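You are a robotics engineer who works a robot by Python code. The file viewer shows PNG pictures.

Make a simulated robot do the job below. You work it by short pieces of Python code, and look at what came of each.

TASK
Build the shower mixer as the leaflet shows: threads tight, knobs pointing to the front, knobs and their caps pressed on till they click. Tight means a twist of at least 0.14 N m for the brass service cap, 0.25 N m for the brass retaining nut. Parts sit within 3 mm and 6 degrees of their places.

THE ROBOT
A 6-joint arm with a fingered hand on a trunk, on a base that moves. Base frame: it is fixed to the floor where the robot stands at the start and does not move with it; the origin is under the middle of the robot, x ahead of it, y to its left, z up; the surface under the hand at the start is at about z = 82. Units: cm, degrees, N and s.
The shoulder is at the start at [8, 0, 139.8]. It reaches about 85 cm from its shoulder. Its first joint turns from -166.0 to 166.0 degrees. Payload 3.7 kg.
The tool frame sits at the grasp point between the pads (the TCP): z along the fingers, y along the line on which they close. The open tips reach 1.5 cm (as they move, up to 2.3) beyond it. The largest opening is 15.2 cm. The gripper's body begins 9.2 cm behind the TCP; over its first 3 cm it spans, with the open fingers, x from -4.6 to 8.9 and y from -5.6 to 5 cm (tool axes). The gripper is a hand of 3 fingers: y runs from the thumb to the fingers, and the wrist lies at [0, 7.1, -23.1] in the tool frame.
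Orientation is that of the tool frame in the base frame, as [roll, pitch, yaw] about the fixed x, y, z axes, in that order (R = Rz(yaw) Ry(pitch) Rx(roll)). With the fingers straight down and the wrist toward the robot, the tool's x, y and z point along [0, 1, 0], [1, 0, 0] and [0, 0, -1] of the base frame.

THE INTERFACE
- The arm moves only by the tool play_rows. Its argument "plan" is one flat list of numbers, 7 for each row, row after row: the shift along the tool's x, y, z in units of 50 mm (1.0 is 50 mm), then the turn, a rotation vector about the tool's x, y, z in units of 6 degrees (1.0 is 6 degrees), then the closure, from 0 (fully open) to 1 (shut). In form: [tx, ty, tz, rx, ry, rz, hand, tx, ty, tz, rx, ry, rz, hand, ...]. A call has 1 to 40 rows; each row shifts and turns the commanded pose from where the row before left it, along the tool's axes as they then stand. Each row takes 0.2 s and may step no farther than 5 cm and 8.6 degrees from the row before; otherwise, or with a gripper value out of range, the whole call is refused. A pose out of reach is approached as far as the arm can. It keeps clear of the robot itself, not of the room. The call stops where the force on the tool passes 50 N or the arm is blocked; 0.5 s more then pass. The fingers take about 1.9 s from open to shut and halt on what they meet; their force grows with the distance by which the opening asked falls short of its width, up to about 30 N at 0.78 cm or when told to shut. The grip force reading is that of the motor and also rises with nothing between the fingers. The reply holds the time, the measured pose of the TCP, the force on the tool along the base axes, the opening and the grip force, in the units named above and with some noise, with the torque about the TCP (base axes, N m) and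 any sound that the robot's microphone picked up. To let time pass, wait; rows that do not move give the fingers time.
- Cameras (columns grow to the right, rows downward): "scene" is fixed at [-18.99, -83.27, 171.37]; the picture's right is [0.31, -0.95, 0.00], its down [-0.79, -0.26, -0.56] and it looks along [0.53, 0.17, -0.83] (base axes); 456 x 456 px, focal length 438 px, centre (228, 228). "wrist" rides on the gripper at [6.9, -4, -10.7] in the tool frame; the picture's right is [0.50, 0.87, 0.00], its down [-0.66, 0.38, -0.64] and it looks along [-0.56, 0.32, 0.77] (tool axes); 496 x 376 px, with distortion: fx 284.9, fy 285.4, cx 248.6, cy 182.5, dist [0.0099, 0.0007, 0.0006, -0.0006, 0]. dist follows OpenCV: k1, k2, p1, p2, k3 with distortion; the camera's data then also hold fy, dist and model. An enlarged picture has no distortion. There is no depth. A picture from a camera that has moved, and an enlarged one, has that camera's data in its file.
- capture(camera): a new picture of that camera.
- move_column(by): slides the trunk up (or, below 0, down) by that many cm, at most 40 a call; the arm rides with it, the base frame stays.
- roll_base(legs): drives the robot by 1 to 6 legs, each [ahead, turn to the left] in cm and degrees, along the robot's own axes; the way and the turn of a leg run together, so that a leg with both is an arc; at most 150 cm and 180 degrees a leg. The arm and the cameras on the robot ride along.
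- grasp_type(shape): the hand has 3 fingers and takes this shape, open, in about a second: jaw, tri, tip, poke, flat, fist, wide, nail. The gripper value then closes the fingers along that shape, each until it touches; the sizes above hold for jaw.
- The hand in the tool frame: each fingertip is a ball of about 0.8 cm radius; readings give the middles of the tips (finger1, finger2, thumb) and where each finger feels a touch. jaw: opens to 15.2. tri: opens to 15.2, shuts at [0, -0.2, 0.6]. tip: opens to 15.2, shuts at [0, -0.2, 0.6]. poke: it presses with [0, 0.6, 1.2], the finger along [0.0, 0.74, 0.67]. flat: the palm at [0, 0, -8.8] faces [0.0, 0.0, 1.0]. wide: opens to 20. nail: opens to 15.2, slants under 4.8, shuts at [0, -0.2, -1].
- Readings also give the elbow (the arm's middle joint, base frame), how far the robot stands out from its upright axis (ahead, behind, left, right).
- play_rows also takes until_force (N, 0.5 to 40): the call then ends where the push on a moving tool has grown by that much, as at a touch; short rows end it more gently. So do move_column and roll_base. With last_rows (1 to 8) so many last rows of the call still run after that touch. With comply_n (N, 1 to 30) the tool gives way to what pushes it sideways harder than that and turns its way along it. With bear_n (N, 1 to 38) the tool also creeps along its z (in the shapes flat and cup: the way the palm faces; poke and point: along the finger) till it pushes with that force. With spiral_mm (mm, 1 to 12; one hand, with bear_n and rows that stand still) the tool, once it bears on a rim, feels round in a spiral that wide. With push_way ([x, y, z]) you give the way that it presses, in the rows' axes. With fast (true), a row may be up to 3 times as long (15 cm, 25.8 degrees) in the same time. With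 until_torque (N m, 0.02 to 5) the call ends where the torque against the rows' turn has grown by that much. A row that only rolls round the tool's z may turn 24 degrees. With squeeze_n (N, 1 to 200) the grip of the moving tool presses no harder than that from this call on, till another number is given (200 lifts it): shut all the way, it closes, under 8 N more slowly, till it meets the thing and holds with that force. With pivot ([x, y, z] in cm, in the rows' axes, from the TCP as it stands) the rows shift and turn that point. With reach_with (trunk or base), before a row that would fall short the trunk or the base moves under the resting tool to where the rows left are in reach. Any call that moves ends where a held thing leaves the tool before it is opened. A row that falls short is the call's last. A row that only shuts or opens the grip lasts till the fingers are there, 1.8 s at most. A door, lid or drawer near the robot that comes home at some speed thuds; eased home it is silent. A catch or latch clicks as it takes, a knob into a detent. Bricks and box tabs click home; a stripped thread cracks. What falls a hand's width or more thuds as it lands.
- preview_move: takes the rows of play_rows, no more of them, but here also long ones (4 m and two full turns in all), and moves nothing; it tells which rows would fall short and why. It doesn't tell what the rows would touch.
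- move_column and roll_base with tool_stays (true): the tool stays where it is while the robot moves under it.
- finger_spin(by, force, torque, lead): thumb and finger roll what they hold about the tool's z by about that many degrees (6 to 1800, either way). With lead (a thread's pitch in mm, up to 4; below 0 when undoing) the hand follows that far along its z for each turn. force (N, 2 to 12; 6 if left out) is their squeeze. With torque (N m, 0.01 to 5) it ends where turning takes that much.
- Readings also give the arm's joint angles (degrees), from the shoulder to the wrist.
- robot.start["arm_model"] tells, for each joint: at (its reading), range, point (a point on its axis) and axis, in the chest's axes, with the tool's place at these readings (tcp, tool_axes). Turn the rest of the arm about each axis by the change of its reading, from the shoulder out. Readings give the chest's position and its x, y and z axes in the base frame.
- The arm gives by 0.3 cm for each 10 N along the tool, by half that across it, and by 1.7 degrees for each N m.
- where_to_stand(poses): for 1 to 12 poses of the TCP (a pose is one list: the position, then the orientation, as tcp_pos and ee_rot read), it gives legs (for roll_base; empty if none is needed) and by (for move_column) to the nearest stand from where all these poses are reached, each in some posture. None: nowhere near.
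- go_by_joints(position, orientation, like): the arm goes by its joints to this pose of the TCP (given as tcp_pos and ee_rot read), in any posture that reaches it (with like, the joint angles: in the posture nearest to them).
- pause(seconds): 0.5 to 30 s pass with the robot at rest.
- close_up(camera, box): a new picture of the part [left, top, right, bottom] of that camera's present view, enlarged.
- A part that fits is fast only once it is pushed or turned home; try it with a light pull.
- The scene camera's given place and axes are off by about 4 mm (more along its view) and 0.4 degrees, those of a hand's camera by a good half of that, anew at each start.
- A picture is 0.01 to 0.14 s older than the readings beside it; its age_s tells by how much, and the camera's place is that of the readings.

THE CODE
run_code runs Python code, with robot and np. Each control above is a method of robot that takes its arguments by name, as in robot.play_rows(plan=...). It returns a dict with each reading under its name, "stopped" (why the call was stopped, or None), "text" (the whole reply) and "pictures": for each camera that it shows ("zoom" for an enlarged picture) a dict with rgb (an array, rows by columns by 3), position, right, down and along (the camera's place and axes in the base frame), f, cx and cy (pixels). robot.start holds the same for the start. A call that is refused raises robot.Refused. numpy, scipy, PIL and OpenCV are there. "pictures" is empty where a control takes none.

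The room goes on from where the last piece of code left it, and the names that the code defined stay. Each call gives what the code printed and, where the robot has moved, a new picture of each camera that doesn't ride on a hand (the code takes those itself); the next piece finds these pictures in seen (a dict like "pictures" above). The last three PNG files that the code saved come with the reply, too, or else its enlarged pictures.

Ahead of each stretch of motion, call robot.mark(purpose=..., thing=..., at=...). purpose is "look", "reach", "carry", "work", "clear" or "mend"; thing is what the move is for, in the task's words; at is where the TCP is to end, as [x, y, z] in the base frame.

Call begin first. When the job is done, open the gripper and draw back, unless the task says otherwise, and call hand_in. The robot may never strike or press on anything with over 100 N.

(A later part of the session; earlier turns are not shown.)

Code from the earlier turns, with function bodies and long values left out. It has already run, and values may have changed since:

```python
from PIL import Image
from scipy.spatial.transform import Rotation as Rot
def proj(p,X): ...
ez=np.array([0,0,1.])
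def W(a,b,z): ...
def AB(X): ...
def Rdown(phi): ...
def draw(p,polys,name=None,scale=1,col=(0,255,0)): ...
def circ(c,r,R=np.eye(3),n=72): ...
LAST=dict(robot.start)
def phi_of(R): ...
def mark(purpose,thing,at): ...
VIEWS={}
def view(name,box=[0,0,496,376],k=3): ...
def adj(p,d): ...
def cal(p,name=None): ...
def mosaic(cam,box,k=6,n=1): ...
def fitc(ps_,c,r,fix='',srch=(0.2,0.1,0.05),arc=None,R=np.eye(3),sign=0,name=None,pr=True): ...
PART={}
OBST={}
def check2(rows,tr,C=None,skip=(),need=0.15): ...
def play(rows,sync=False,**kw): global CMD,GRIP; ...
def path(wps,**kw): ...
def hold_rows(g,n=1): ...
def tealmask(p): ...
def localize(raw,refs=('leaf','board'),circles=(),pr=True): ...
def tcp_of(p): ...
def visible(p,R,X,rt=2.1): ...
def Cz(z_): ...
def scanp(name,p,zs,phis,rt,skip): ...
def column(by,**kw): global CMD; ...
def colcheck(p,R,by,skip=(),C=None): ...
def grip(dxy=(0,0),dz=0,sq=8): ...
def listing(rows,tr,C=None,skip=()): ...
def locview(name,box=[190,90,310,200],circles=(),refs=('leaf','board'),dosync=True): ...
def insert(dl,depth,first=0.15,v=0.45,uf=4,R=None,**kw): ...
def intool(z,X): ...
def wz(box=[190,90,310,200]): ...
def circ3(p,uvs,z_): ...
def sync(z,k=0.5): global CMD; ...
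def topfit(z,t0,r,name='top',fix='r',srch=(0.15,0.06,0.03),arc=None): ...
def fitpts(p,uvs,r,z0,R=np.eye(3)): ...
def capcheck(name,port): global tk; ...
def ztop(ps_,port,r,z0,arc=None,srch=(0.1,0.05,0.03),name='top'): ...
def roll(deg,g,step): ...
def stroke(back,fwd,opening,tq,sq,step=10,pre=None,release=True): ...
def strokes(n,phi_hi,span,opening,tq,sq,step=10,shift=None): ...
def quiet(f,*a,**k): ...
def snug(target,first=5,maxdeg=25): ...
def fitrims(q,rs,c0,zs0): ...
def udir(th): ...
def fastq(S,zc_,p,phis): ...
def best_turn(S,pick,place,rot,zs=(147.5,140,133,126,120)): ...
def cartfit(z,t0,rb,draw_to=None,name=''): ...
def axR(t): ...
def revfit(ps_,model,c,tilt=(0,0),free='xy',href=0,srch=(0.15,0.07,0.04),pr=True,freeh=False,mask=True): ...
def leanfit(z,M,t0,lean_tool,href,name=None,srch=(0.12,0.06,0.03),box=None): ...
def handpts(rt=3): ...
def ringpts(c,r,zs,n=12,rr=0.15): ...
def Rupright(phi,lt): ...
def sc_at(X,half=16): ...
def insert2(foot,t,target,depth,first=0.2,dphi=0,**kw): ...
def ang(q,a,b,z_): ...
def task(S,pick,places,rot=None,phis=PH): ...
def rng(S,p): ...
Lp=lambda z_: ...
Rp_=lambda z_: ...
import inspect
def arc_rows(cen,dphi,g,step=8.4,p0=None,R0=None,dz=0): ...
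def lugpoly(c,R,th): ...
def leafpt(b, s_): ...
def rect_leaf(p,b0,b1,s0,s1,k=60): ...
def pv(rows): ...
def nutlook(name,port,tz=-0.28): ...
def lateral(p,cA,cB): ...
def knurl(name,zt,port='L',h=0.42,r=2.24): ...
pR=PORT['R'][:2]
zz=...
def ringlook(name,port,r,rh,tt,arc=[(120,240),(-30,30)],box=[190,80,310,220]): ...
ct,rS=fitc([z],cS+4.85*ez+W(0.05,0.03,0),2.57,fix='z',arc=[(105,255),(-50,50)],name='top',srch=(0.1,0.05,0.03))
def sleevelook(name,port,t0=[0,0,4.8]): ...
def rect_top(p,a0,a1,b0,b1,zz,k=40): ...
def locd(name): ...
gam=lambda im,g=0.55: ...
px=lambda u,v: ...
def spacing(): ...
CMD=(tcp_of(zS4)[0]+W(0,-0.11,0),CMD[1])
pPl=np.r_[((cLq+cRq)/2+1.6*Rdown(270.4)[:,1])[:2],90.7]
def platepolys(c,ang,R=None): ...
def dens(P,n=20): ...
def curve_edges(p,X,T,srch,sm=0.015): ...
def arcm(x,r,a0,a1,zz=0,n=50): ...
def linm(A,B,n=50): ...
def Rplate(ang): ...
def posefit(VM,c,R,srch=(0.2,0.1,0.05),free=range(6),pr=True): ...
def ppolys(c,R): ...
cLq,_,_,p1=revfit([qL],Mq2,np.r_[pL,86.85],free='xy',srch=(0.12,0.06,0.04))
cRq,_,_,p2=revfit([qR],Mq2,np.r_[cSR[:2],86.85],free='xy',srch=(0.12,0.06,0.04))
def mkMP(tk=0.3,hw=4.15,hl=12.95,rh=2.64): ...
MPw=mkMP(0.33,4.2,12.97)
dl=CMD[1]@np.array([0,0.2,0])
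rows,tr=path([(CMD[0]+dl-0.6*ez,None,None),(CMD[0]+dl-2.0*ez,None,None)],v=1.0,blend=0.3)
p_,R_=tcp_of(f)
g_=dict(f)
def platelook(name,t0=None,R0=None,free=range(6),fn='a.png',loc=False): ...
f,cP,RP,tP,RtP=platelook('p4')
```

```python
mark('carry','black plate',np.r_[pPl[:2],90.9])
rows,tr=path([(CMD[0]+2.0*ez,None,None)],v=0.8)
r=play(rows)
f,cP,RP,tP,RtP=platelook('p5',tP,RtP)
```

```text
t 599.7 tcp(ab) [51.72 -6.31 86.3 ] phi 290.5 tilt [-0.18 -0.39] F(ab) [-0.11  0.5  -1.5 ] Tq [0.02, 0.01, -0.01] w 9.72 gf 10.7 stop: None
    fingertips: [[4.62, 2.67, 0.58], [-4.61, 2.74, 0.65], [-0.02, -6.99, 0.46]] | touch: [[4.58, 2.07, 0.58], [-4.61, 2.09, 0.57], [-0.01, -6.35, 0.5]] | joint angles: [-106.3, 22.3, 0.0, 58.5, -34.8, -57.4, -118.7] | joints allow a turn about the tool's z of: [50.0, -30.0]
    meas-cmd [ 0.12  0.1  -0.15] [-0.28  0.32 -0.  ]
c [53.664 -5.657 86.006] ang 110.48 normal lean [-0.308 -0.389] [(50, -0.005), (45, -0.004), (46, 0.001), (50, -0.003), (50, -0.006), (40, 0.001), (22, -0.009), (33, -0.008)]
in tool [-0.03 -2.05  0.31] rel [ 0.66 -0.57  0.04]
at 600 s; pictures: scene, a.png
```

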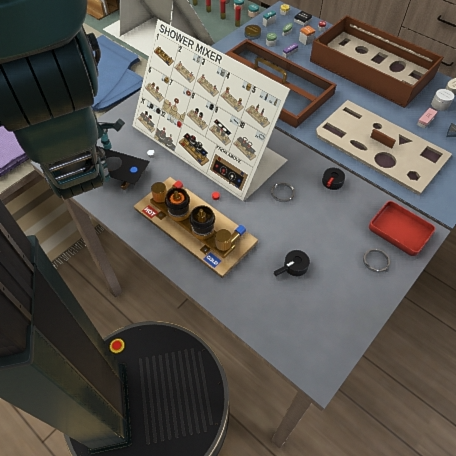

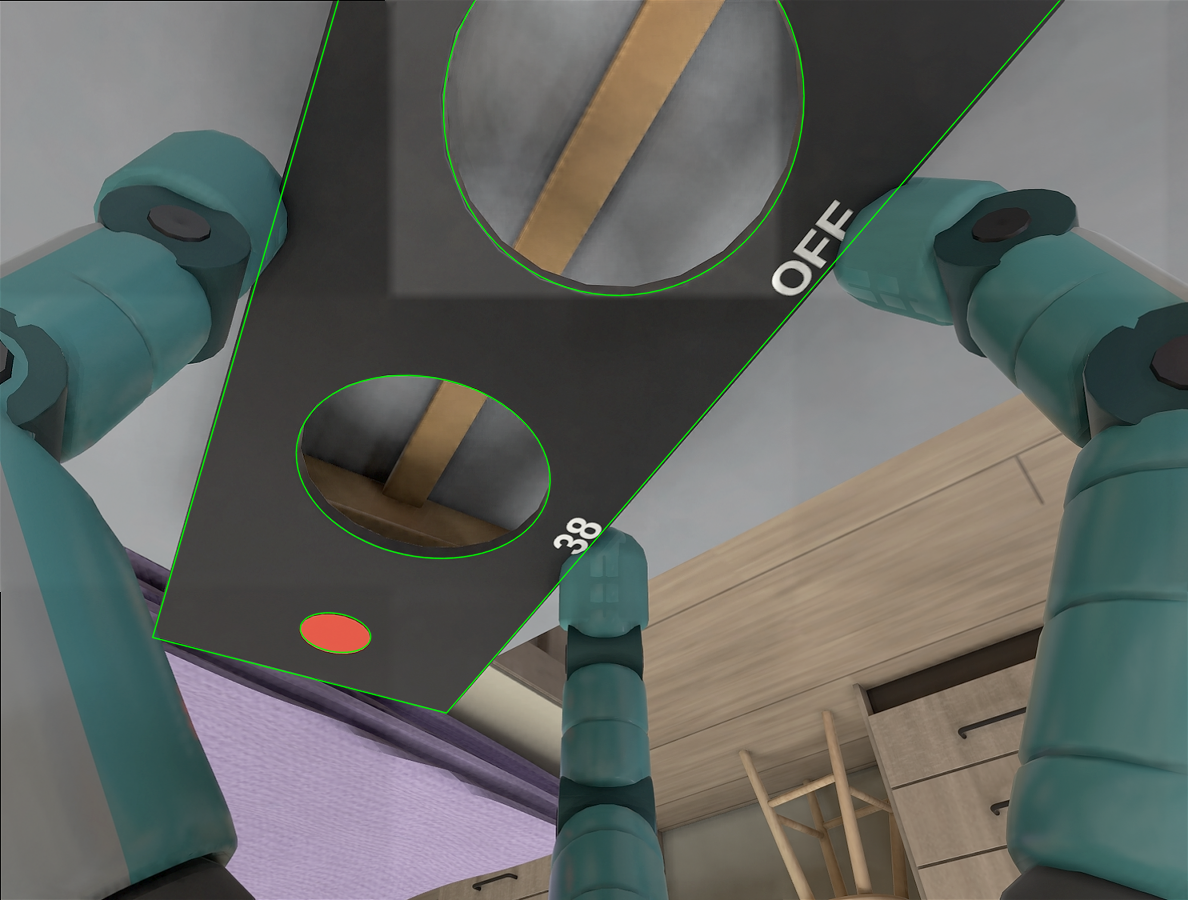

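```python
OBST.pop('plate',None); HELD=5.6
pts=np.array([[x,y-2.05,0.47] for x in np.linspace(-12.8,12.8,27) for y in np.linspace(-4,4,9) if min(np.hypot(x-4,y),np.hypot(x+4,y))>2.8]); HP=(pts,np.full(len(pts),0.2))
cM=(cLq+cRq)/2; dS=AB(cLq-cRq); angS=np.degrees(np.arctan2(dS[1],dS[0])); print(AB(cM),angS)
Re=Rdown(angS+180); pe=np.r_[(cM-Re@np.r_[tP[:2],0])[:2],92.85]
wps=[(W(52,-8,93.5),Rdown(287),None),(W(53,-16,95.5),Rdown(280),None),(pe*[1,1,0]+95.4*ez,Re,None),(pe,None,None)]
rows,tr=path(wps,blend=1.6,v=3.2)
listing(rows,tr); ok=check2(rows,tr,need=0.3)
```

```text
[ 55.73 -37.57  86.85] 90.3489573954082
[51.65 -6.61 87.35] 290 m 52 [  63.  -60. -120.] (3.7, 'f1tip-table')
[51.79 -7.19 89.91] 289 m 49 [  71.  -66. -123.] (5.24, 'held-hotvalve')
[51.97 -7.93 92.71] 287 m 43 [  79.  -72. -126.] (5.19, 'held-hotvalve')
[ 52.27 -10.16  94.04] 285 m 39 [  87.  -76. -128.] (4.5, 'held-hotvalve')
[ 52.63 -13.02  94.75] 283 m 36 [  94.  -79. -129.] (4.46, 'held-hotvalve')
[ 52.95 -15.89  95.39] 280 m 33 [ 100.  -82. -130.] (3.86, 'held-slL')
[ 53.09 -18.83  95.49] 279 m 33 [ 105.  -82. -132.] (2.42, 'held-cream')
[ 53.18 -21.79  95.47] 277 m 33 [ 109.  -82. -133.] (1.73, 'held-cream')
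[ 53.27 -24.76  95.46] 276 m 34 [ 113.  -81. -135.] (1.72, 'held-cream')
[ 53.37 -27.72  95.45] 275 m 30 [ 117.  -80. -137.] (1.78, 'held-cream')
[ 53.46 -30.68  95.43] 273 m 27 [ 120.  -79. -140.] (1.76, 'held-blue')
[ 53.55 -33.65  95.42] 272 m 24 [ 123.  -77. -143.] (1.68, 'held-cream')
[ 53.64 -36.6   95.4 ] 271 m 22 [ 125.  -74. -148.] (2.27, 'held-blue')
[ 53.68 -37.62  93.78] 270 m 24 [ 122.  -70. -148.] (1.42, 'held-slL')
[ 53.68 -37.62  92.85] 270 m 25 [ 120.  -68. -147.] (0.52, 'held-slL')
  rows 15 joint margin (22.0, array([ -71.,  -17.,    0.,  125.,  -21.,  -74., -148.])) clear (0.52, 'held-slL') elbow z 113 | every row is in reach
at 600 s; pictures: scene
```

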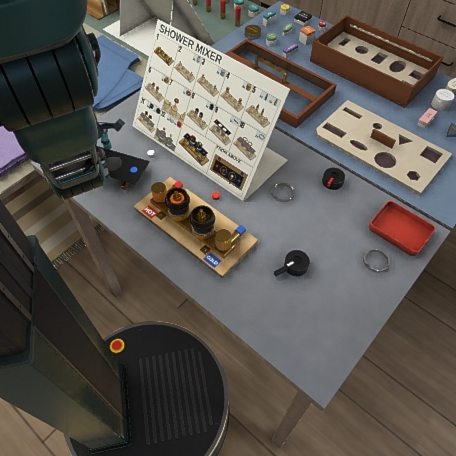

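```python
r=play(rows)
full=view('p6',k=3); f=cal(full)
try: f=adj(f,localize(full,refs=('leaf','board')))
except Exception as e: print(e)
p_,R_=tcp_of(f); cP,RP=p_+R_@tP,R_@RtP
print(AB(cP-cM),phi_of(RP),np.degrees(AB(RP[:,2])[:2]))
sl=[circ(np.r_[c[:2],91.7],rS) for c in (cLq,cRq)]
g_=dict(f); g_['rgb']=gam(f['rgb'],0.6); draw(g_,[],'a.png',0.85)
q=sc_at(np.r_[cM[:2],92],60); g_=dict(q); g_['rgb']=gam(q['rgb'],0.6); draw(g_,ppolys(cP,RP)+sl,'b.png',2)
```

```text
t 603.2 tcp(ab) [ 53.73 -37.46  92.63] phi 270.5 tilt [-0.3 -0. ] F(ab) [-0.38  0.38 -1.4 ] Tq [0.0, 0.02, -0.02] w 9.71 gf 9.9 stop: None
    fingertips: [[4.64, 2.58, 0.55], [-4.61, 2.74, 0.65], [0.01, -6.81, 0.57]] | touch: [[4.59, 2.14, 0.6], [-4.55, 2.11, 0.61], [-0.01, -6.31, 0.52]] | joint angles: [-68.1, -17.8, 0.0, 119.7, -20.3, -67.7, -147.8] | joints allow a turn about the tool's z of: [70.0, -10.0]
    meas-cmd [ 0.06  0.15 -0.22] [0.12 0.28 0.15]
loc d [0. 0. 0. 0. 0. 0.] sd [0.15 0.15 0.15 0.25 0.25 0.25] []
[0.1  0.02 5.47] 90.49065757790362 [-0.37 -0.46]
at 603 s; pictures: scene, a.png, b.png
```

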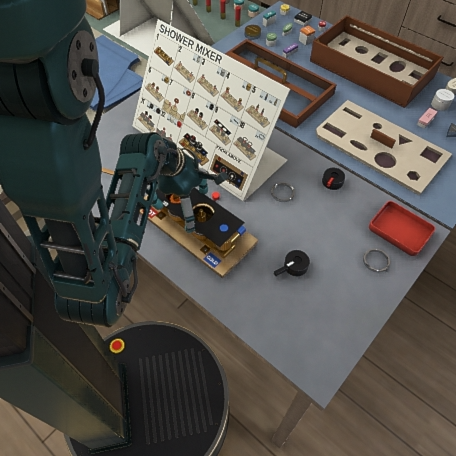

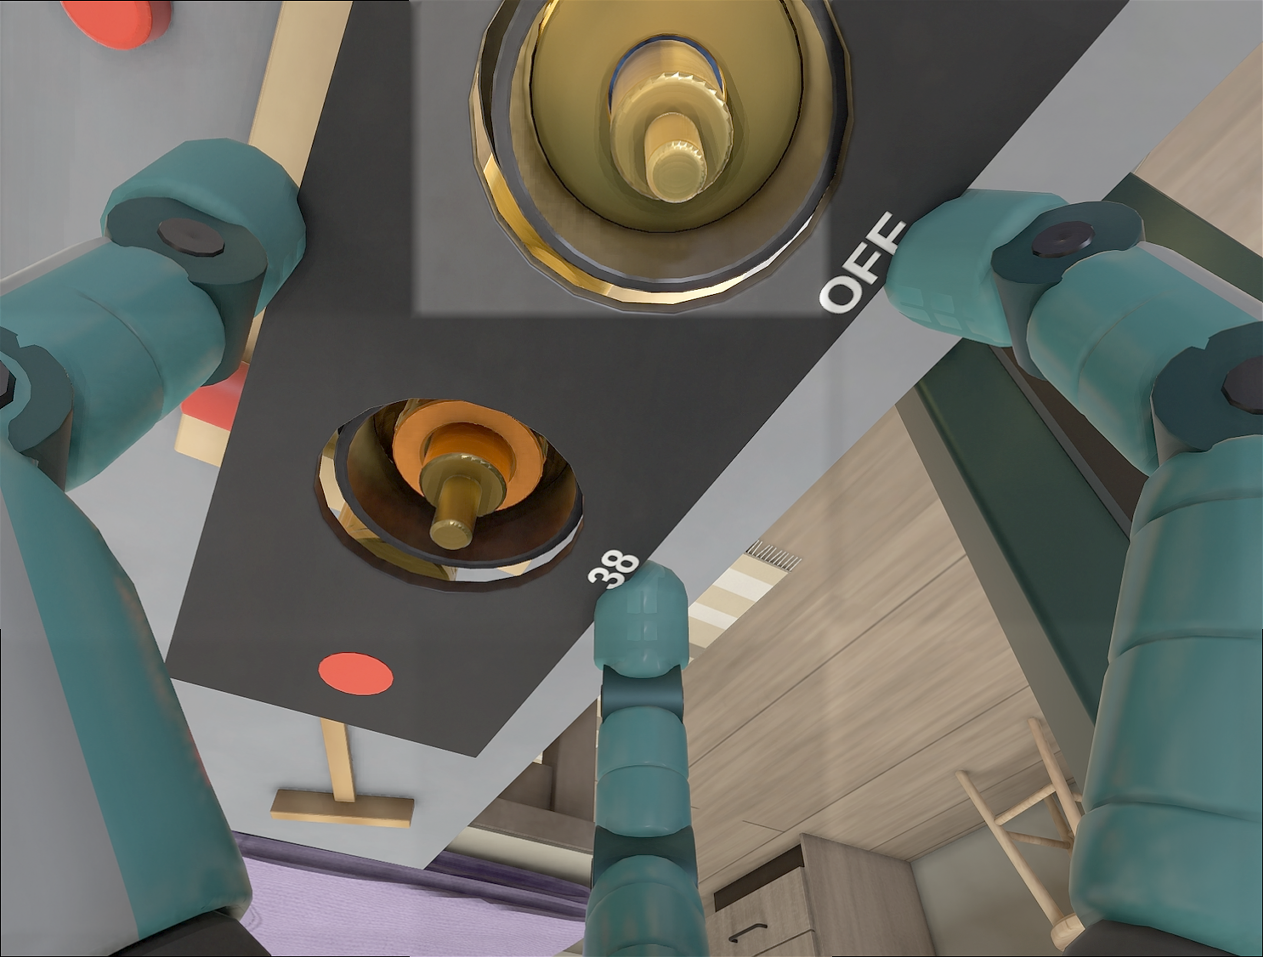

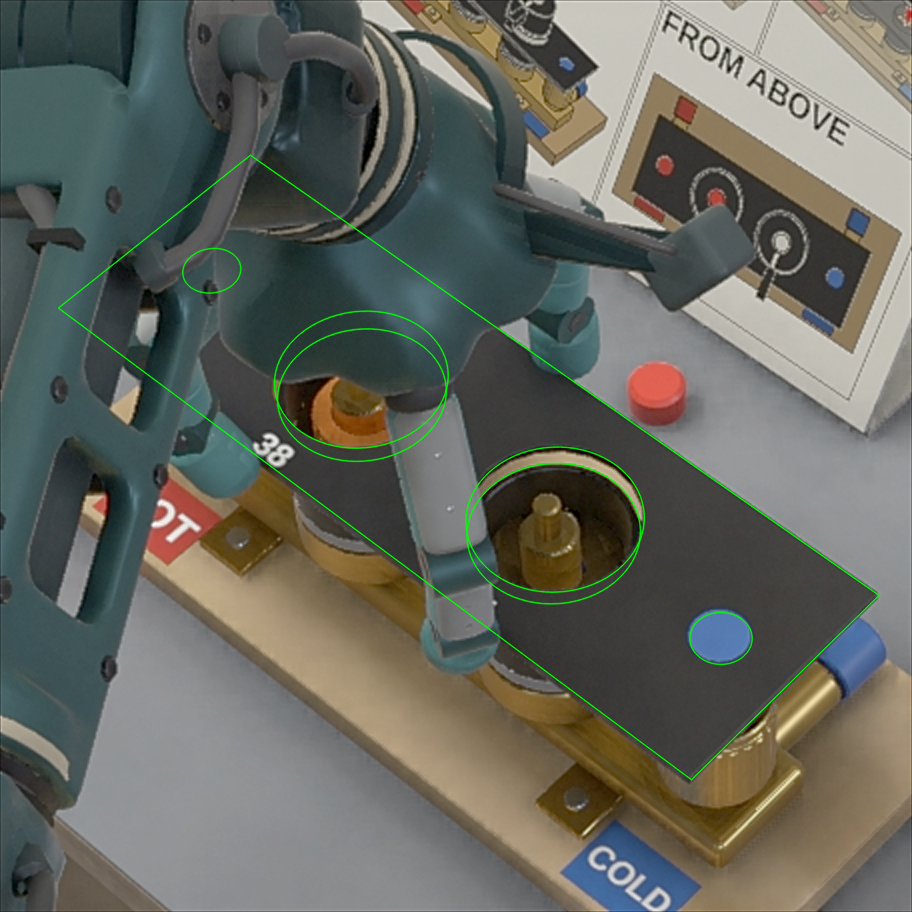

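```python
def plate_vs_sleeves(name,cP0=None):
    global zz
    full=view(name,[100,0,400,300],k=5); zz=cal(full); p_,R_=tcp_of(zz)
    cP,RP=posefit([(zz,MPw)],p_+R_@tP,R_@RtP,srch=(0.06,0.04,0.03))
    print(' in tool',R_.T@(cP-p_))
    # sleeves as one rigid pair in the same picture
    MSp=[arcm(3.99,rS,-55,60,0,60),arcm(-3.99,rS,-35,110,0,70)]
    cS_,RS_=posefit([(zz,MSp)],np.r_[cM[:2],91.68],Rplate(angS),srch=(0.15,0.08,0.04),free=[0,1,2,5])
    print(' wrist: plate - sleeves',AB(cP-cS_),'ang',phi_of(RP)-phi_of(RS_))
    g_=dict(zz); g_['rgb']=gam(zz['rgb'],0.6); draw(g_,ppolys(cP,RP)+[circ(cS_+RS_[:,0]*x,rS) for x in (3.99,-3.99)],'a.png',0.8)
    q=cal(mosaic('scene',[185,185,255,255],k=6)) 
    return cP,RP,cS_,RS_,q
cP,RP,cS_,RS_,q=plate_vs_sleeves('p7')
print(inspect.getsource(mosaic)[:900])
```

```text
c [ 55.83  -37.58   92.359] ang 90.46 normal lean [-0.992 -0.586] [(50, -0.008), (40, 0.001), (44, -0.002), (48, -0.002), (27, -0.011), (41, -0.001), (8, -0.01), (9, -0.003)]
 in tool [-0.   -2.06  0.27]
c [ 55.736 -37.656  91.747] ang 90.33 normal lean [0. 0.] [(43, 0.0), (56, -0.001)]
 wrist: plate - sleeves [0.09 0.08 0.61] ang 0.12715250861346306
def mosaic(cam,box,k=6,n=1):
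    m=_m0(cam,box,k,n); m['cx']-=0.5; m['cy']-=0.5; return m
at 603 s; pictures: a.png
```

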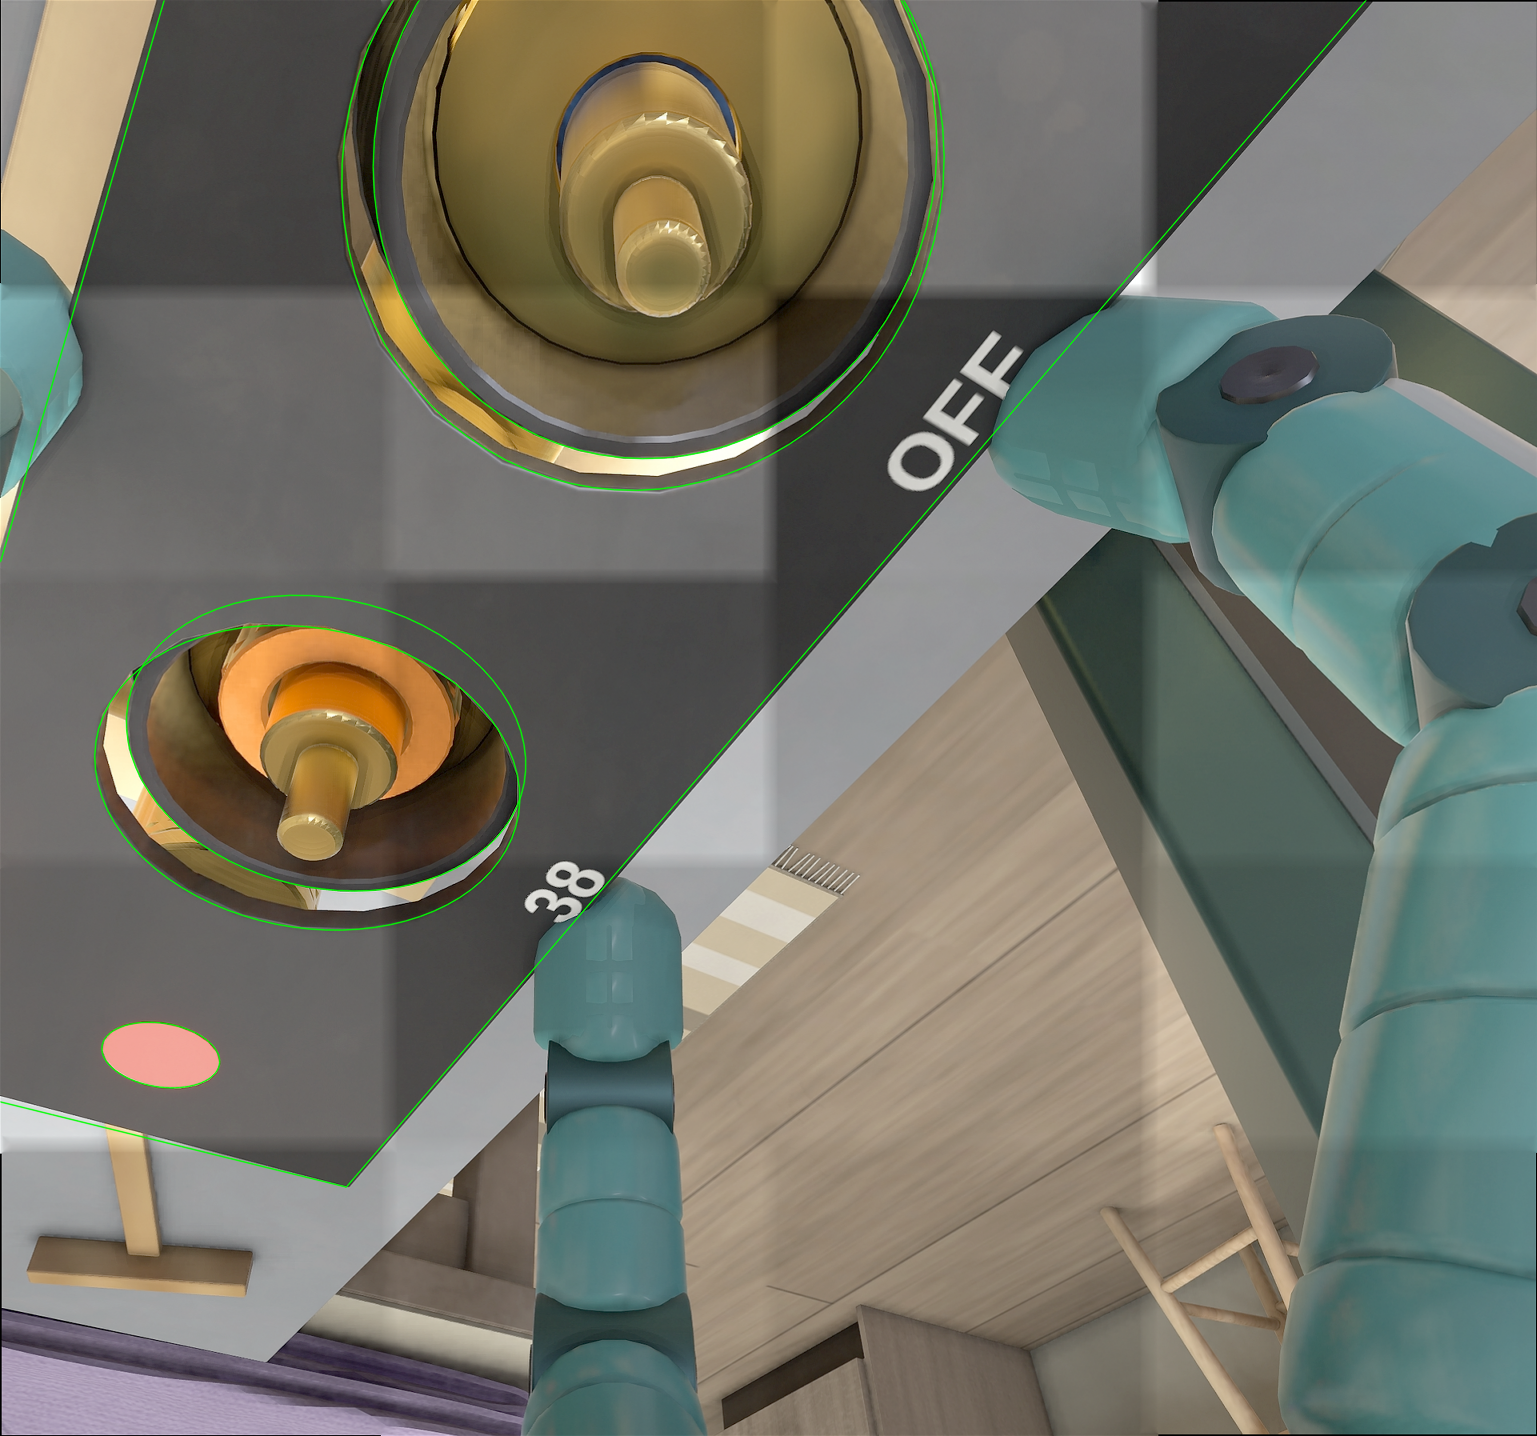

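```python
qa=sc_at(cP-RP[:,0]*4,19); qb=sc_at(cP-RP[:,0]*10.5,28)
cam=RP.T@(qa['position']-cP+RP[:,0]*4); a0=np.degrees(np.arctan2(cam[1],cam[0])); print(a0)
Ma=[arcm(-4,2.64,a0-10,a0+75),arcm(-4,2.64,a0+120,a0+230,-0.33)]
Mb=[arcm(-10.5,0.9,0,360),linm([-12.5,-4.2,0],[-7.5,-4.2,0]),linm([-12.5,4.2,-0.33],[-7.5,4.2,-0.33]),linm([-12.97,-3.8,-0.33],[-12.97,3.8,-0.33])]
cPs,RPs=posefit([(qa,Ma),(qb,Mb)],cP,RP,srch=(0.15,0.08,0.05),free=[0,1,5])
cPj,RPj=posefit([(qa,Ma),(qb,Mb)],cPs,RPs,srch=(0.08,0.05),free=[0,1,2,5])
cRs,_=fitc([qa],np.r_[cRq[:2],91.7],rS,fix='zr',arc=[(120,230)],name='R rim',srch=(0.08,0.05,0.03))
print('R hole - R sleeve (scene)',AB(cPs-RPs[:,0]*4-cRq),AB(cPs-RPs[:,0]*4-cRs),'wrist',AB(cP-RP[:,0]*4-(cS_-RS_[:,0]*3.99)))
g_=dict(qa); g_['rgb']=gam(qa['rgb'],0.6); draw(g_,ppolys(cPs,RPs)+[circ(cRs,rS)],'a.png',2)
g_=dict(qb); g_['rgb']=gam(qb['rgb'],0.6); draw(g_,ppolys(cPs,RPs),'b.png',2)
```

```text
136.43353025787027
c [ 55.761 -37.491  92.359] ang 90.94 normal lean [-0.987 -0.595] [(50, -0.015), (50, -0.008), (50, 0.001), (50, -0.02), (50, 0.014), (45, -0.016)]
c [ 56.076 -37.205  91.795] ang 90.70 normal lean [-0.99  -0.591] [(50, -0.007), (50, 0.004), (50, 0.003), (50, -0.007), (49, 0.004), (50, -0.032)]
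R rim [ 55.736 -41.566  91.7  ] r 2.577 med 0.001 n 27
R hole - R sleeve (scene) [0.08 0.07 5.47] [0.09 0.08 0.62] wrist [0.1  0.07 0.57]
at 603 s; pictures: a.png, b.png
```

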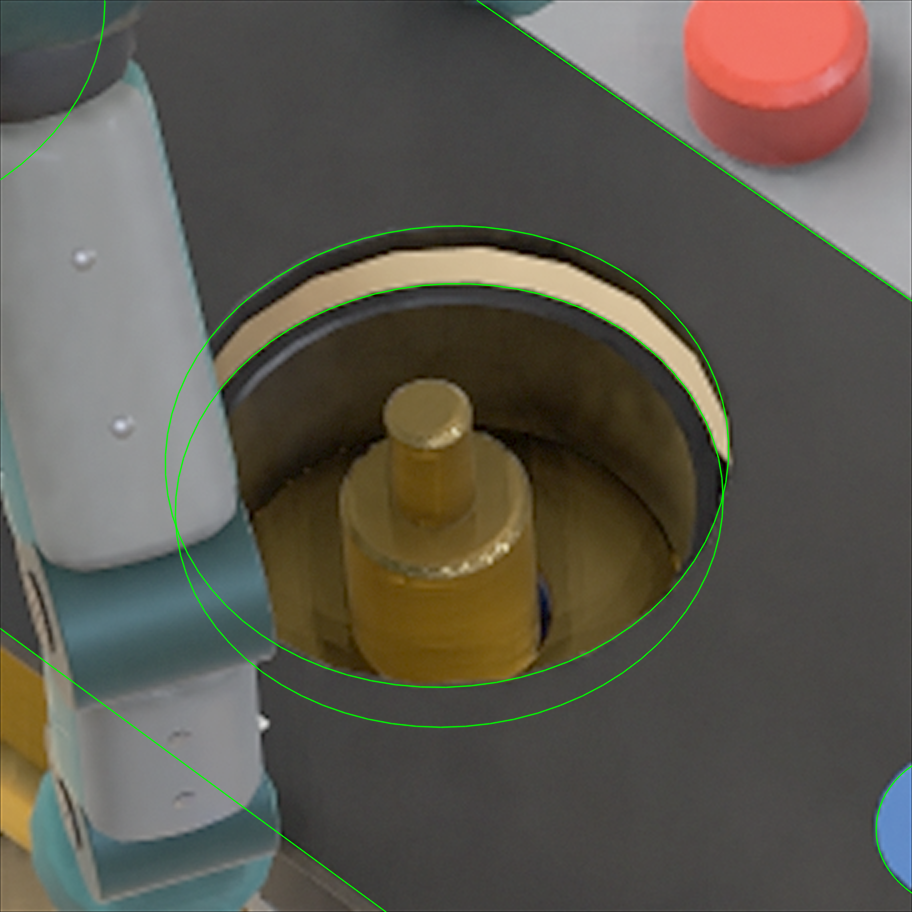

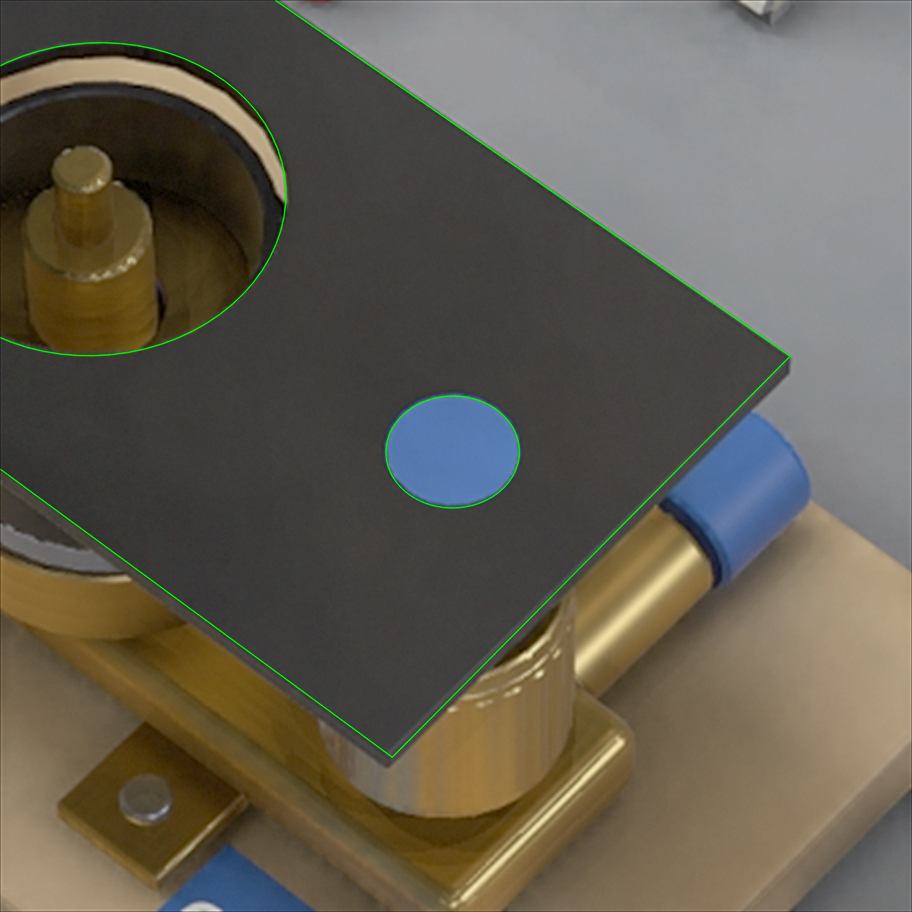

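```python
Q=Rot.from_euler('z',-0.2,degrees=True).as_matrix()
r=insert(W(-0.085,-0.065,0),1.95,first=0.05,v=0.25,uf=3,R=Q@CMD[1])
full=view('p8',[100,0,400,300],k=4); zz=cal(full); p_,R_=tcp_of(zz)
cP,RP=posefit([(zz,MPw)],p_+R_@tP,R_@RtP,srch=(0.06,0.04,0.03)); print(R_.T@(cP-p_))
g_=dict(zz); g_['rgb']=gam(zz['rgb'],0.6); draw(g_,[],'a.png',0.7)
qb=sc_at(np.r_[pR,91],36); g_=dict(qb); g_['rgb']=gam(qb['rgb'],0.6); draw(g_,[],'b.png',1.8)
```

```text
shift [-0.09 -0.07  0.  ] rows 1 8
t 605.5 tcp(ab) [ 53.61 -37.58  90.87] phi 270.3 tilt [-0.2 -0.2] F(ab) [ 0.13  0.71 -0.2 ] Tq [-0.06, -0.04, 0.05] w 9.65 gf 10.1 stop: None
    fingertips: [[4.64, 2.58, 0.55], [-4.61, 2.74, 0.65], [0.01, -6.81, 0.57]] | touch: [[4.59, 2.1, 0.58], [-4.62, 2.13, 0.59], [0.0, -6.29, 0.54]] | joint angles: [-68.3, -18.2, 0.0, 116.2, -21.5, -64.1, -145.9] | joints allow a turn about the tool's z of: [80.0, -10.0]
    meas-cmd [ 0.02  0.1  -0.03] [-0.1   0.26  0.15]
c [ 55.732 -37.66   90.611] ang 90.20 normal lean [-1.001 -0.234] [(50, -0.005), (39, 0.006), (19, -0.005), (49, -0.0), (42, -0.003), (41, 0.0), (8, -0.012), (7, 0.0)]
[-0.02 -2.06  0.23]
at 605 s; pictures: scene, a.png, b.png
```

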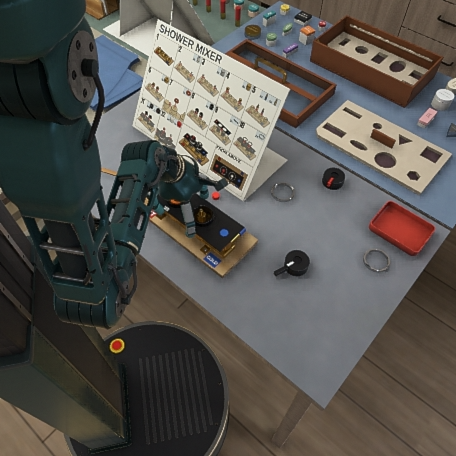

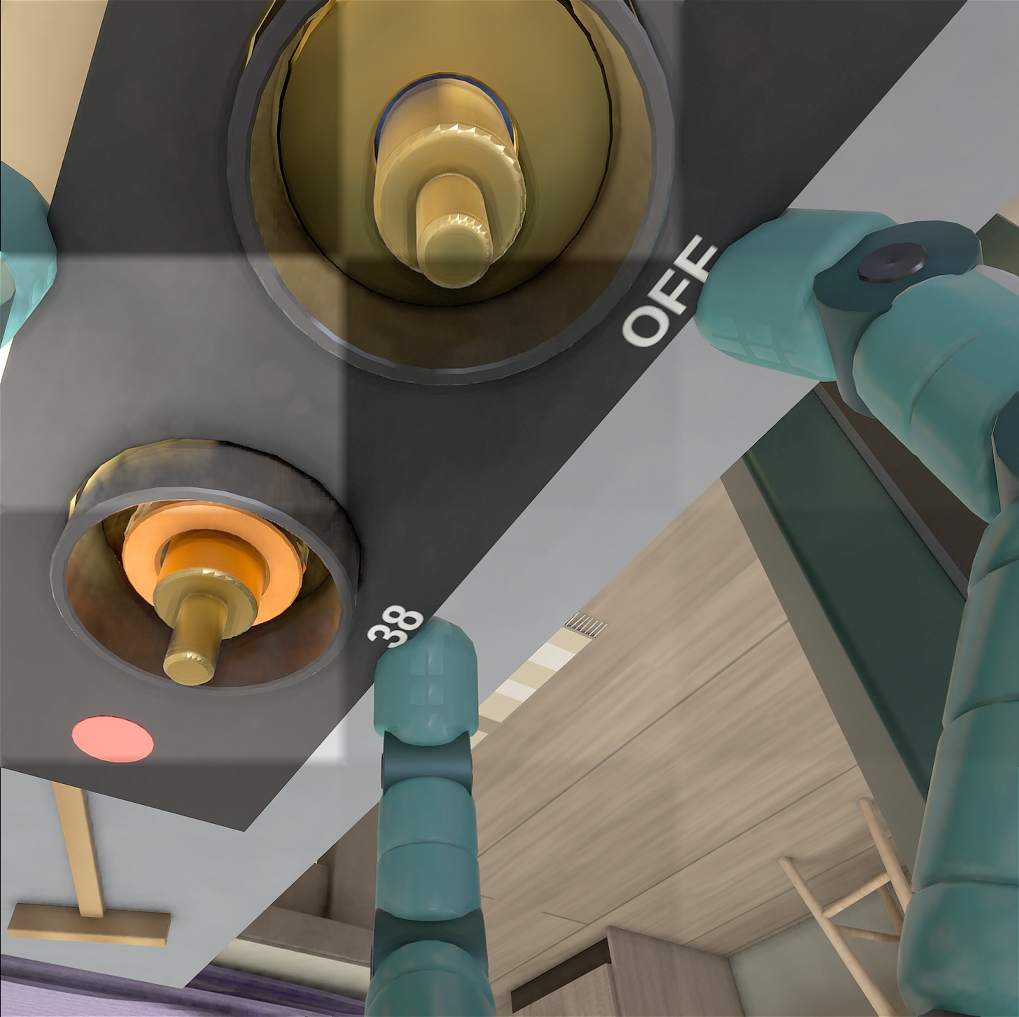

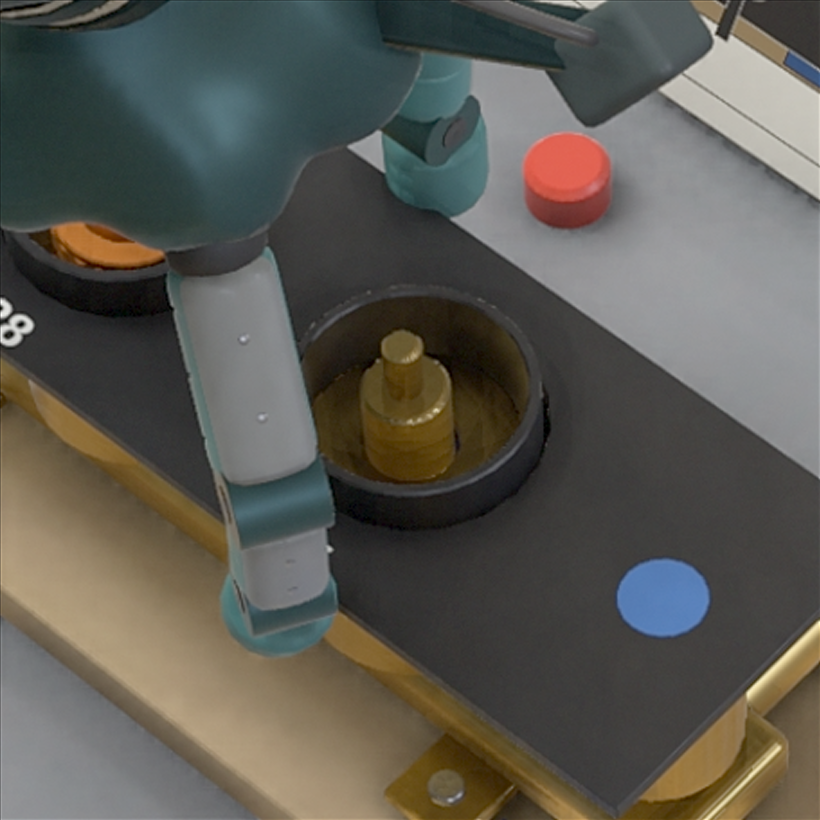

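```python
ims=[]
for n in ('ring1','ring2'):
    c=PART[n]['c']*[1,1,0]+ez*82.25; q=sc_at(c+0.4*ez,18); ims.append(draw(q,[],None,2))
    PART[n]['q']=q
Image.fromarray(np.hstack(ims)).save('a.png')
v=cal(VIEWS['s1f']); c=PART['ring1']['c']*[1,1,0]+ez*82.6; uv=proj(v,c)[0]; print(uv)
Image.fromarray(v['rgb'][int(uv[1])-200:int(uv[1])+200,int(uv[0])-250:int(uv[0])+250]).resize((1000,800),Image.LANCZOS).save('b.png')
```

```text
[886.84 697.86]
at 605 s; pictures: a.png, b.png
```

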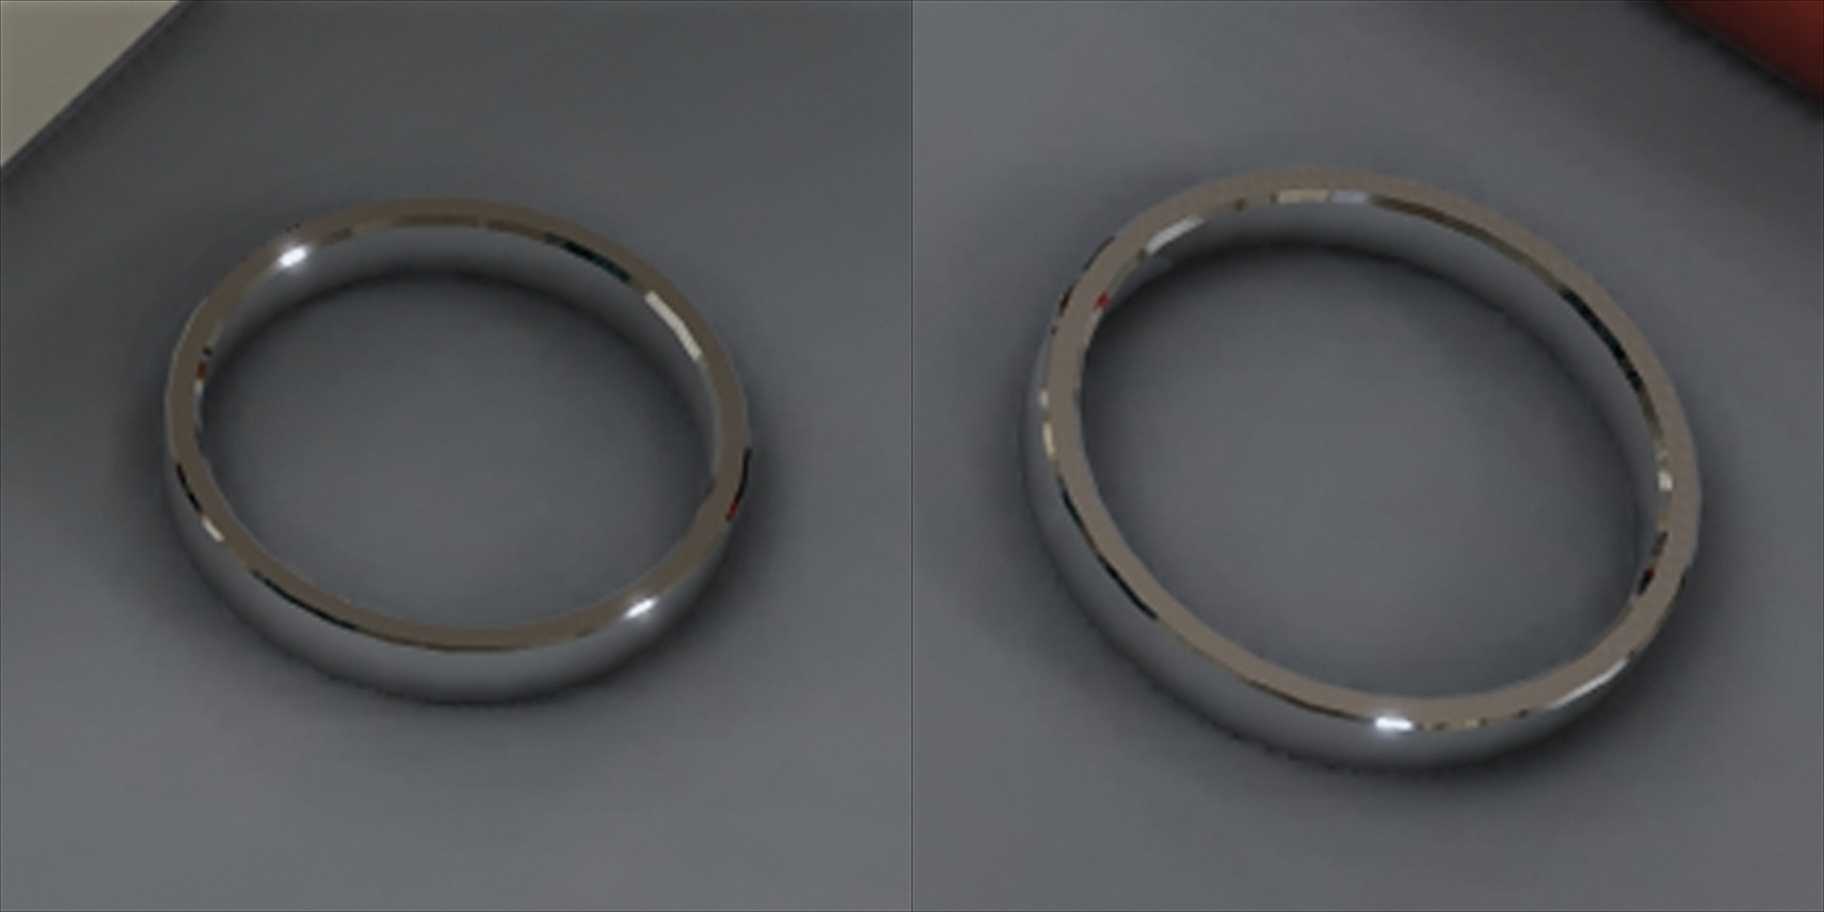

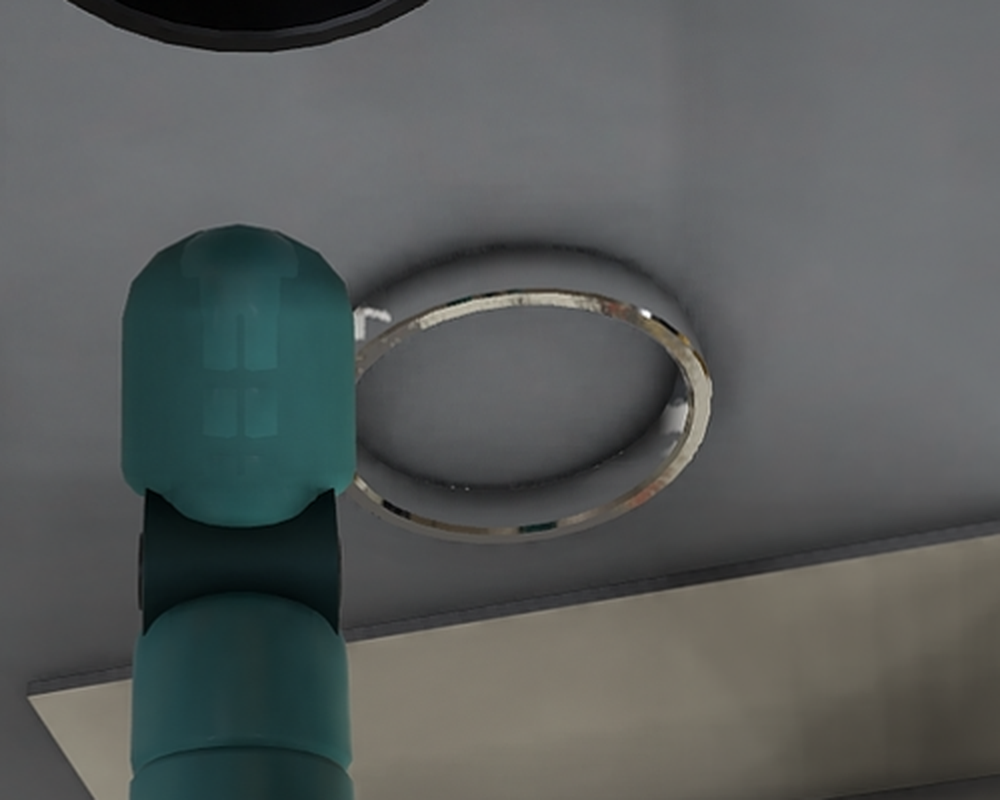

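```python
ims=[]
for n in ('ring1','ring2'):
    q=PART[n]['q']; c=PART[n]['c']*[1,1,0]+ez*83.15
    ct,ro=fitc([q],c,3.0,fix='z',arc=[(100,260),(-60,60)],srch=(0.3,0.1,0.05),name=n)
    ci,ri=fitc([q],ct,2.66,fix='xyz',arc=[(-70,70)],srch=(0.1,0.05),name='inner')
    cb,_=fitc([q],np.r_[ct[:2],82.25],ro,fix='xyr',arc=[(-50,50)],srch=(0.2,0.1),name='bottom',sign=-1)
    ims.append(draw(q,[circ(ct,ro),circ(ci,ri),circ(cb,ro)],None,1.6)); PART[n]['ct']=ct
Image.fromarray(np.hstack(ims)).save('a.png')
HELD=None; HP=None
for n in ('ring1','ring2'):
    scanp(n,PART[n]['ct']*[1,1,0]+ez*83.72,[147.4,143,139,135],[200,210,220,230,240,250],4.15,(n,'table'))
print(OBST['tray'])
```

```text
ring1 [ 79.141 -47.84   83.15 ] r 2.805 med 0.009 n 54
inner [ 79.141 -47.84   83.15 ] r 2.723 med 0.009 n 21
bottom [ 79.141 -47.84   82.414] r 2.805 med 0.020 n 25
ring2 [ 77.515 -76.634  83.15 ] r 2.961 med 0.006 n 54
inner [ 77.515 -76.634  83.15 ] r 2.704 med 0.008 n 35
bottom [ 77.515 -76.634  82.362] r 2.961 med 0.023 n 25
ring1 147.4  | 200: far -1.2 | 210: far -0.4 | 220: m26 q4=28 ez122 0.9 f2tip-foot | 230: m34 q4=36 ez120 0.8 f2tip-foot | 240: m39 q4=41 ez119 0.7 f2tip-foot | 250: m30 q4=44 ez119 0.8 f2tip-foot
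ring1 143  | 200: m38 q4=40 ez117 0.3 wrist-leaflet | 210: m45 q4=47 ez116 0.8 wrist-leaflet | 220: m50 q4=52 ez115 0.9 f2tip-foot | 230: m50 q4=56 ez114 0.8 f2tip-foot | 240: m37 q4=59 ez113 0.7 f2tip-foot | 250: m23 q4=61 ez113 0.8 f2tip-foot
ring1 139  | 200: m35 q4=55 ez112 0.3 wrist-leaflet | 210: m40 q4=60 ez111 0.8 wrist-leaflet | 220: m45 q4=64 ez110 0.9 f2tip-foot | 230: m44 q4=68 ez109 0.8 f2tip-foot | 240: m32 q4=70 ez109 0.7 f2tip-foot | 250: m19 q4=72 ez109 0.8 f2tip-foot
ring1 135  | 200: m28 q4=66 ez107 0.3 wrist-leaflet | 210: m33 q4=70 ez107 0.8 wrist-leaflet | 220: m38 q4=74 ez106 0.9 f2tip-foot | 230: m39 q4=77 ez105 0.8 f2tip-foot | 240: m28 q4=79 ez105 0.7 f2tip-foot | 250: m17 q4=81 ez105 0.8 f2tip-foot
ring2 147.4  | 200: far -3.8 | 210: far -3.2 | 220: far -2.8 | 230: far -2.5 | 240: far -2.5 | 250: far -2.6
ring2 143  | 200: far -1.1 | 210: far -0.5 | 220: far -0.0 | 230: m11 q4=23 ez121 -0.3 thtip-tray | 240: m-4 q4=25 ez120 -0.7 thtip-tray | 250: m19 q4=21 ez121 -1.1 thtip-tray
ring2 139  | 200: m34 q4=36 ez116 0.1 f2tip-tray | 210: m37 q4=42 ez115 0.8 f2tip-tray | 220: m22 q4=45 ez114 0.3 thtip-tray | 230: m6 q4=47 ez113 -0.3 thtip-tray | 240: m-5 q4=47 ez113 -0.7 thtip-tray | 250: m11 q4=46 ez114 -1.1 thtip-tray
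ring2 135  | 200: m43 q4=51 ez110 0.1 f2tip-tray | 210: m31 q4=55 ez110 0.8 f2tip-tray | 220: m18 q4=58 ez109 0.3 thtip-tray | 230: m4 q4=59 ez109 -0.3 thtip-tray | 240: m-6 q4=59 ez109 -0.7 thtip-tray | 250: m9 q4=59 ez109 -1.1 thtip-tray
[('box', (82, 95), (-85, -69), 85)]
at 605 s; pictures: a.png
```

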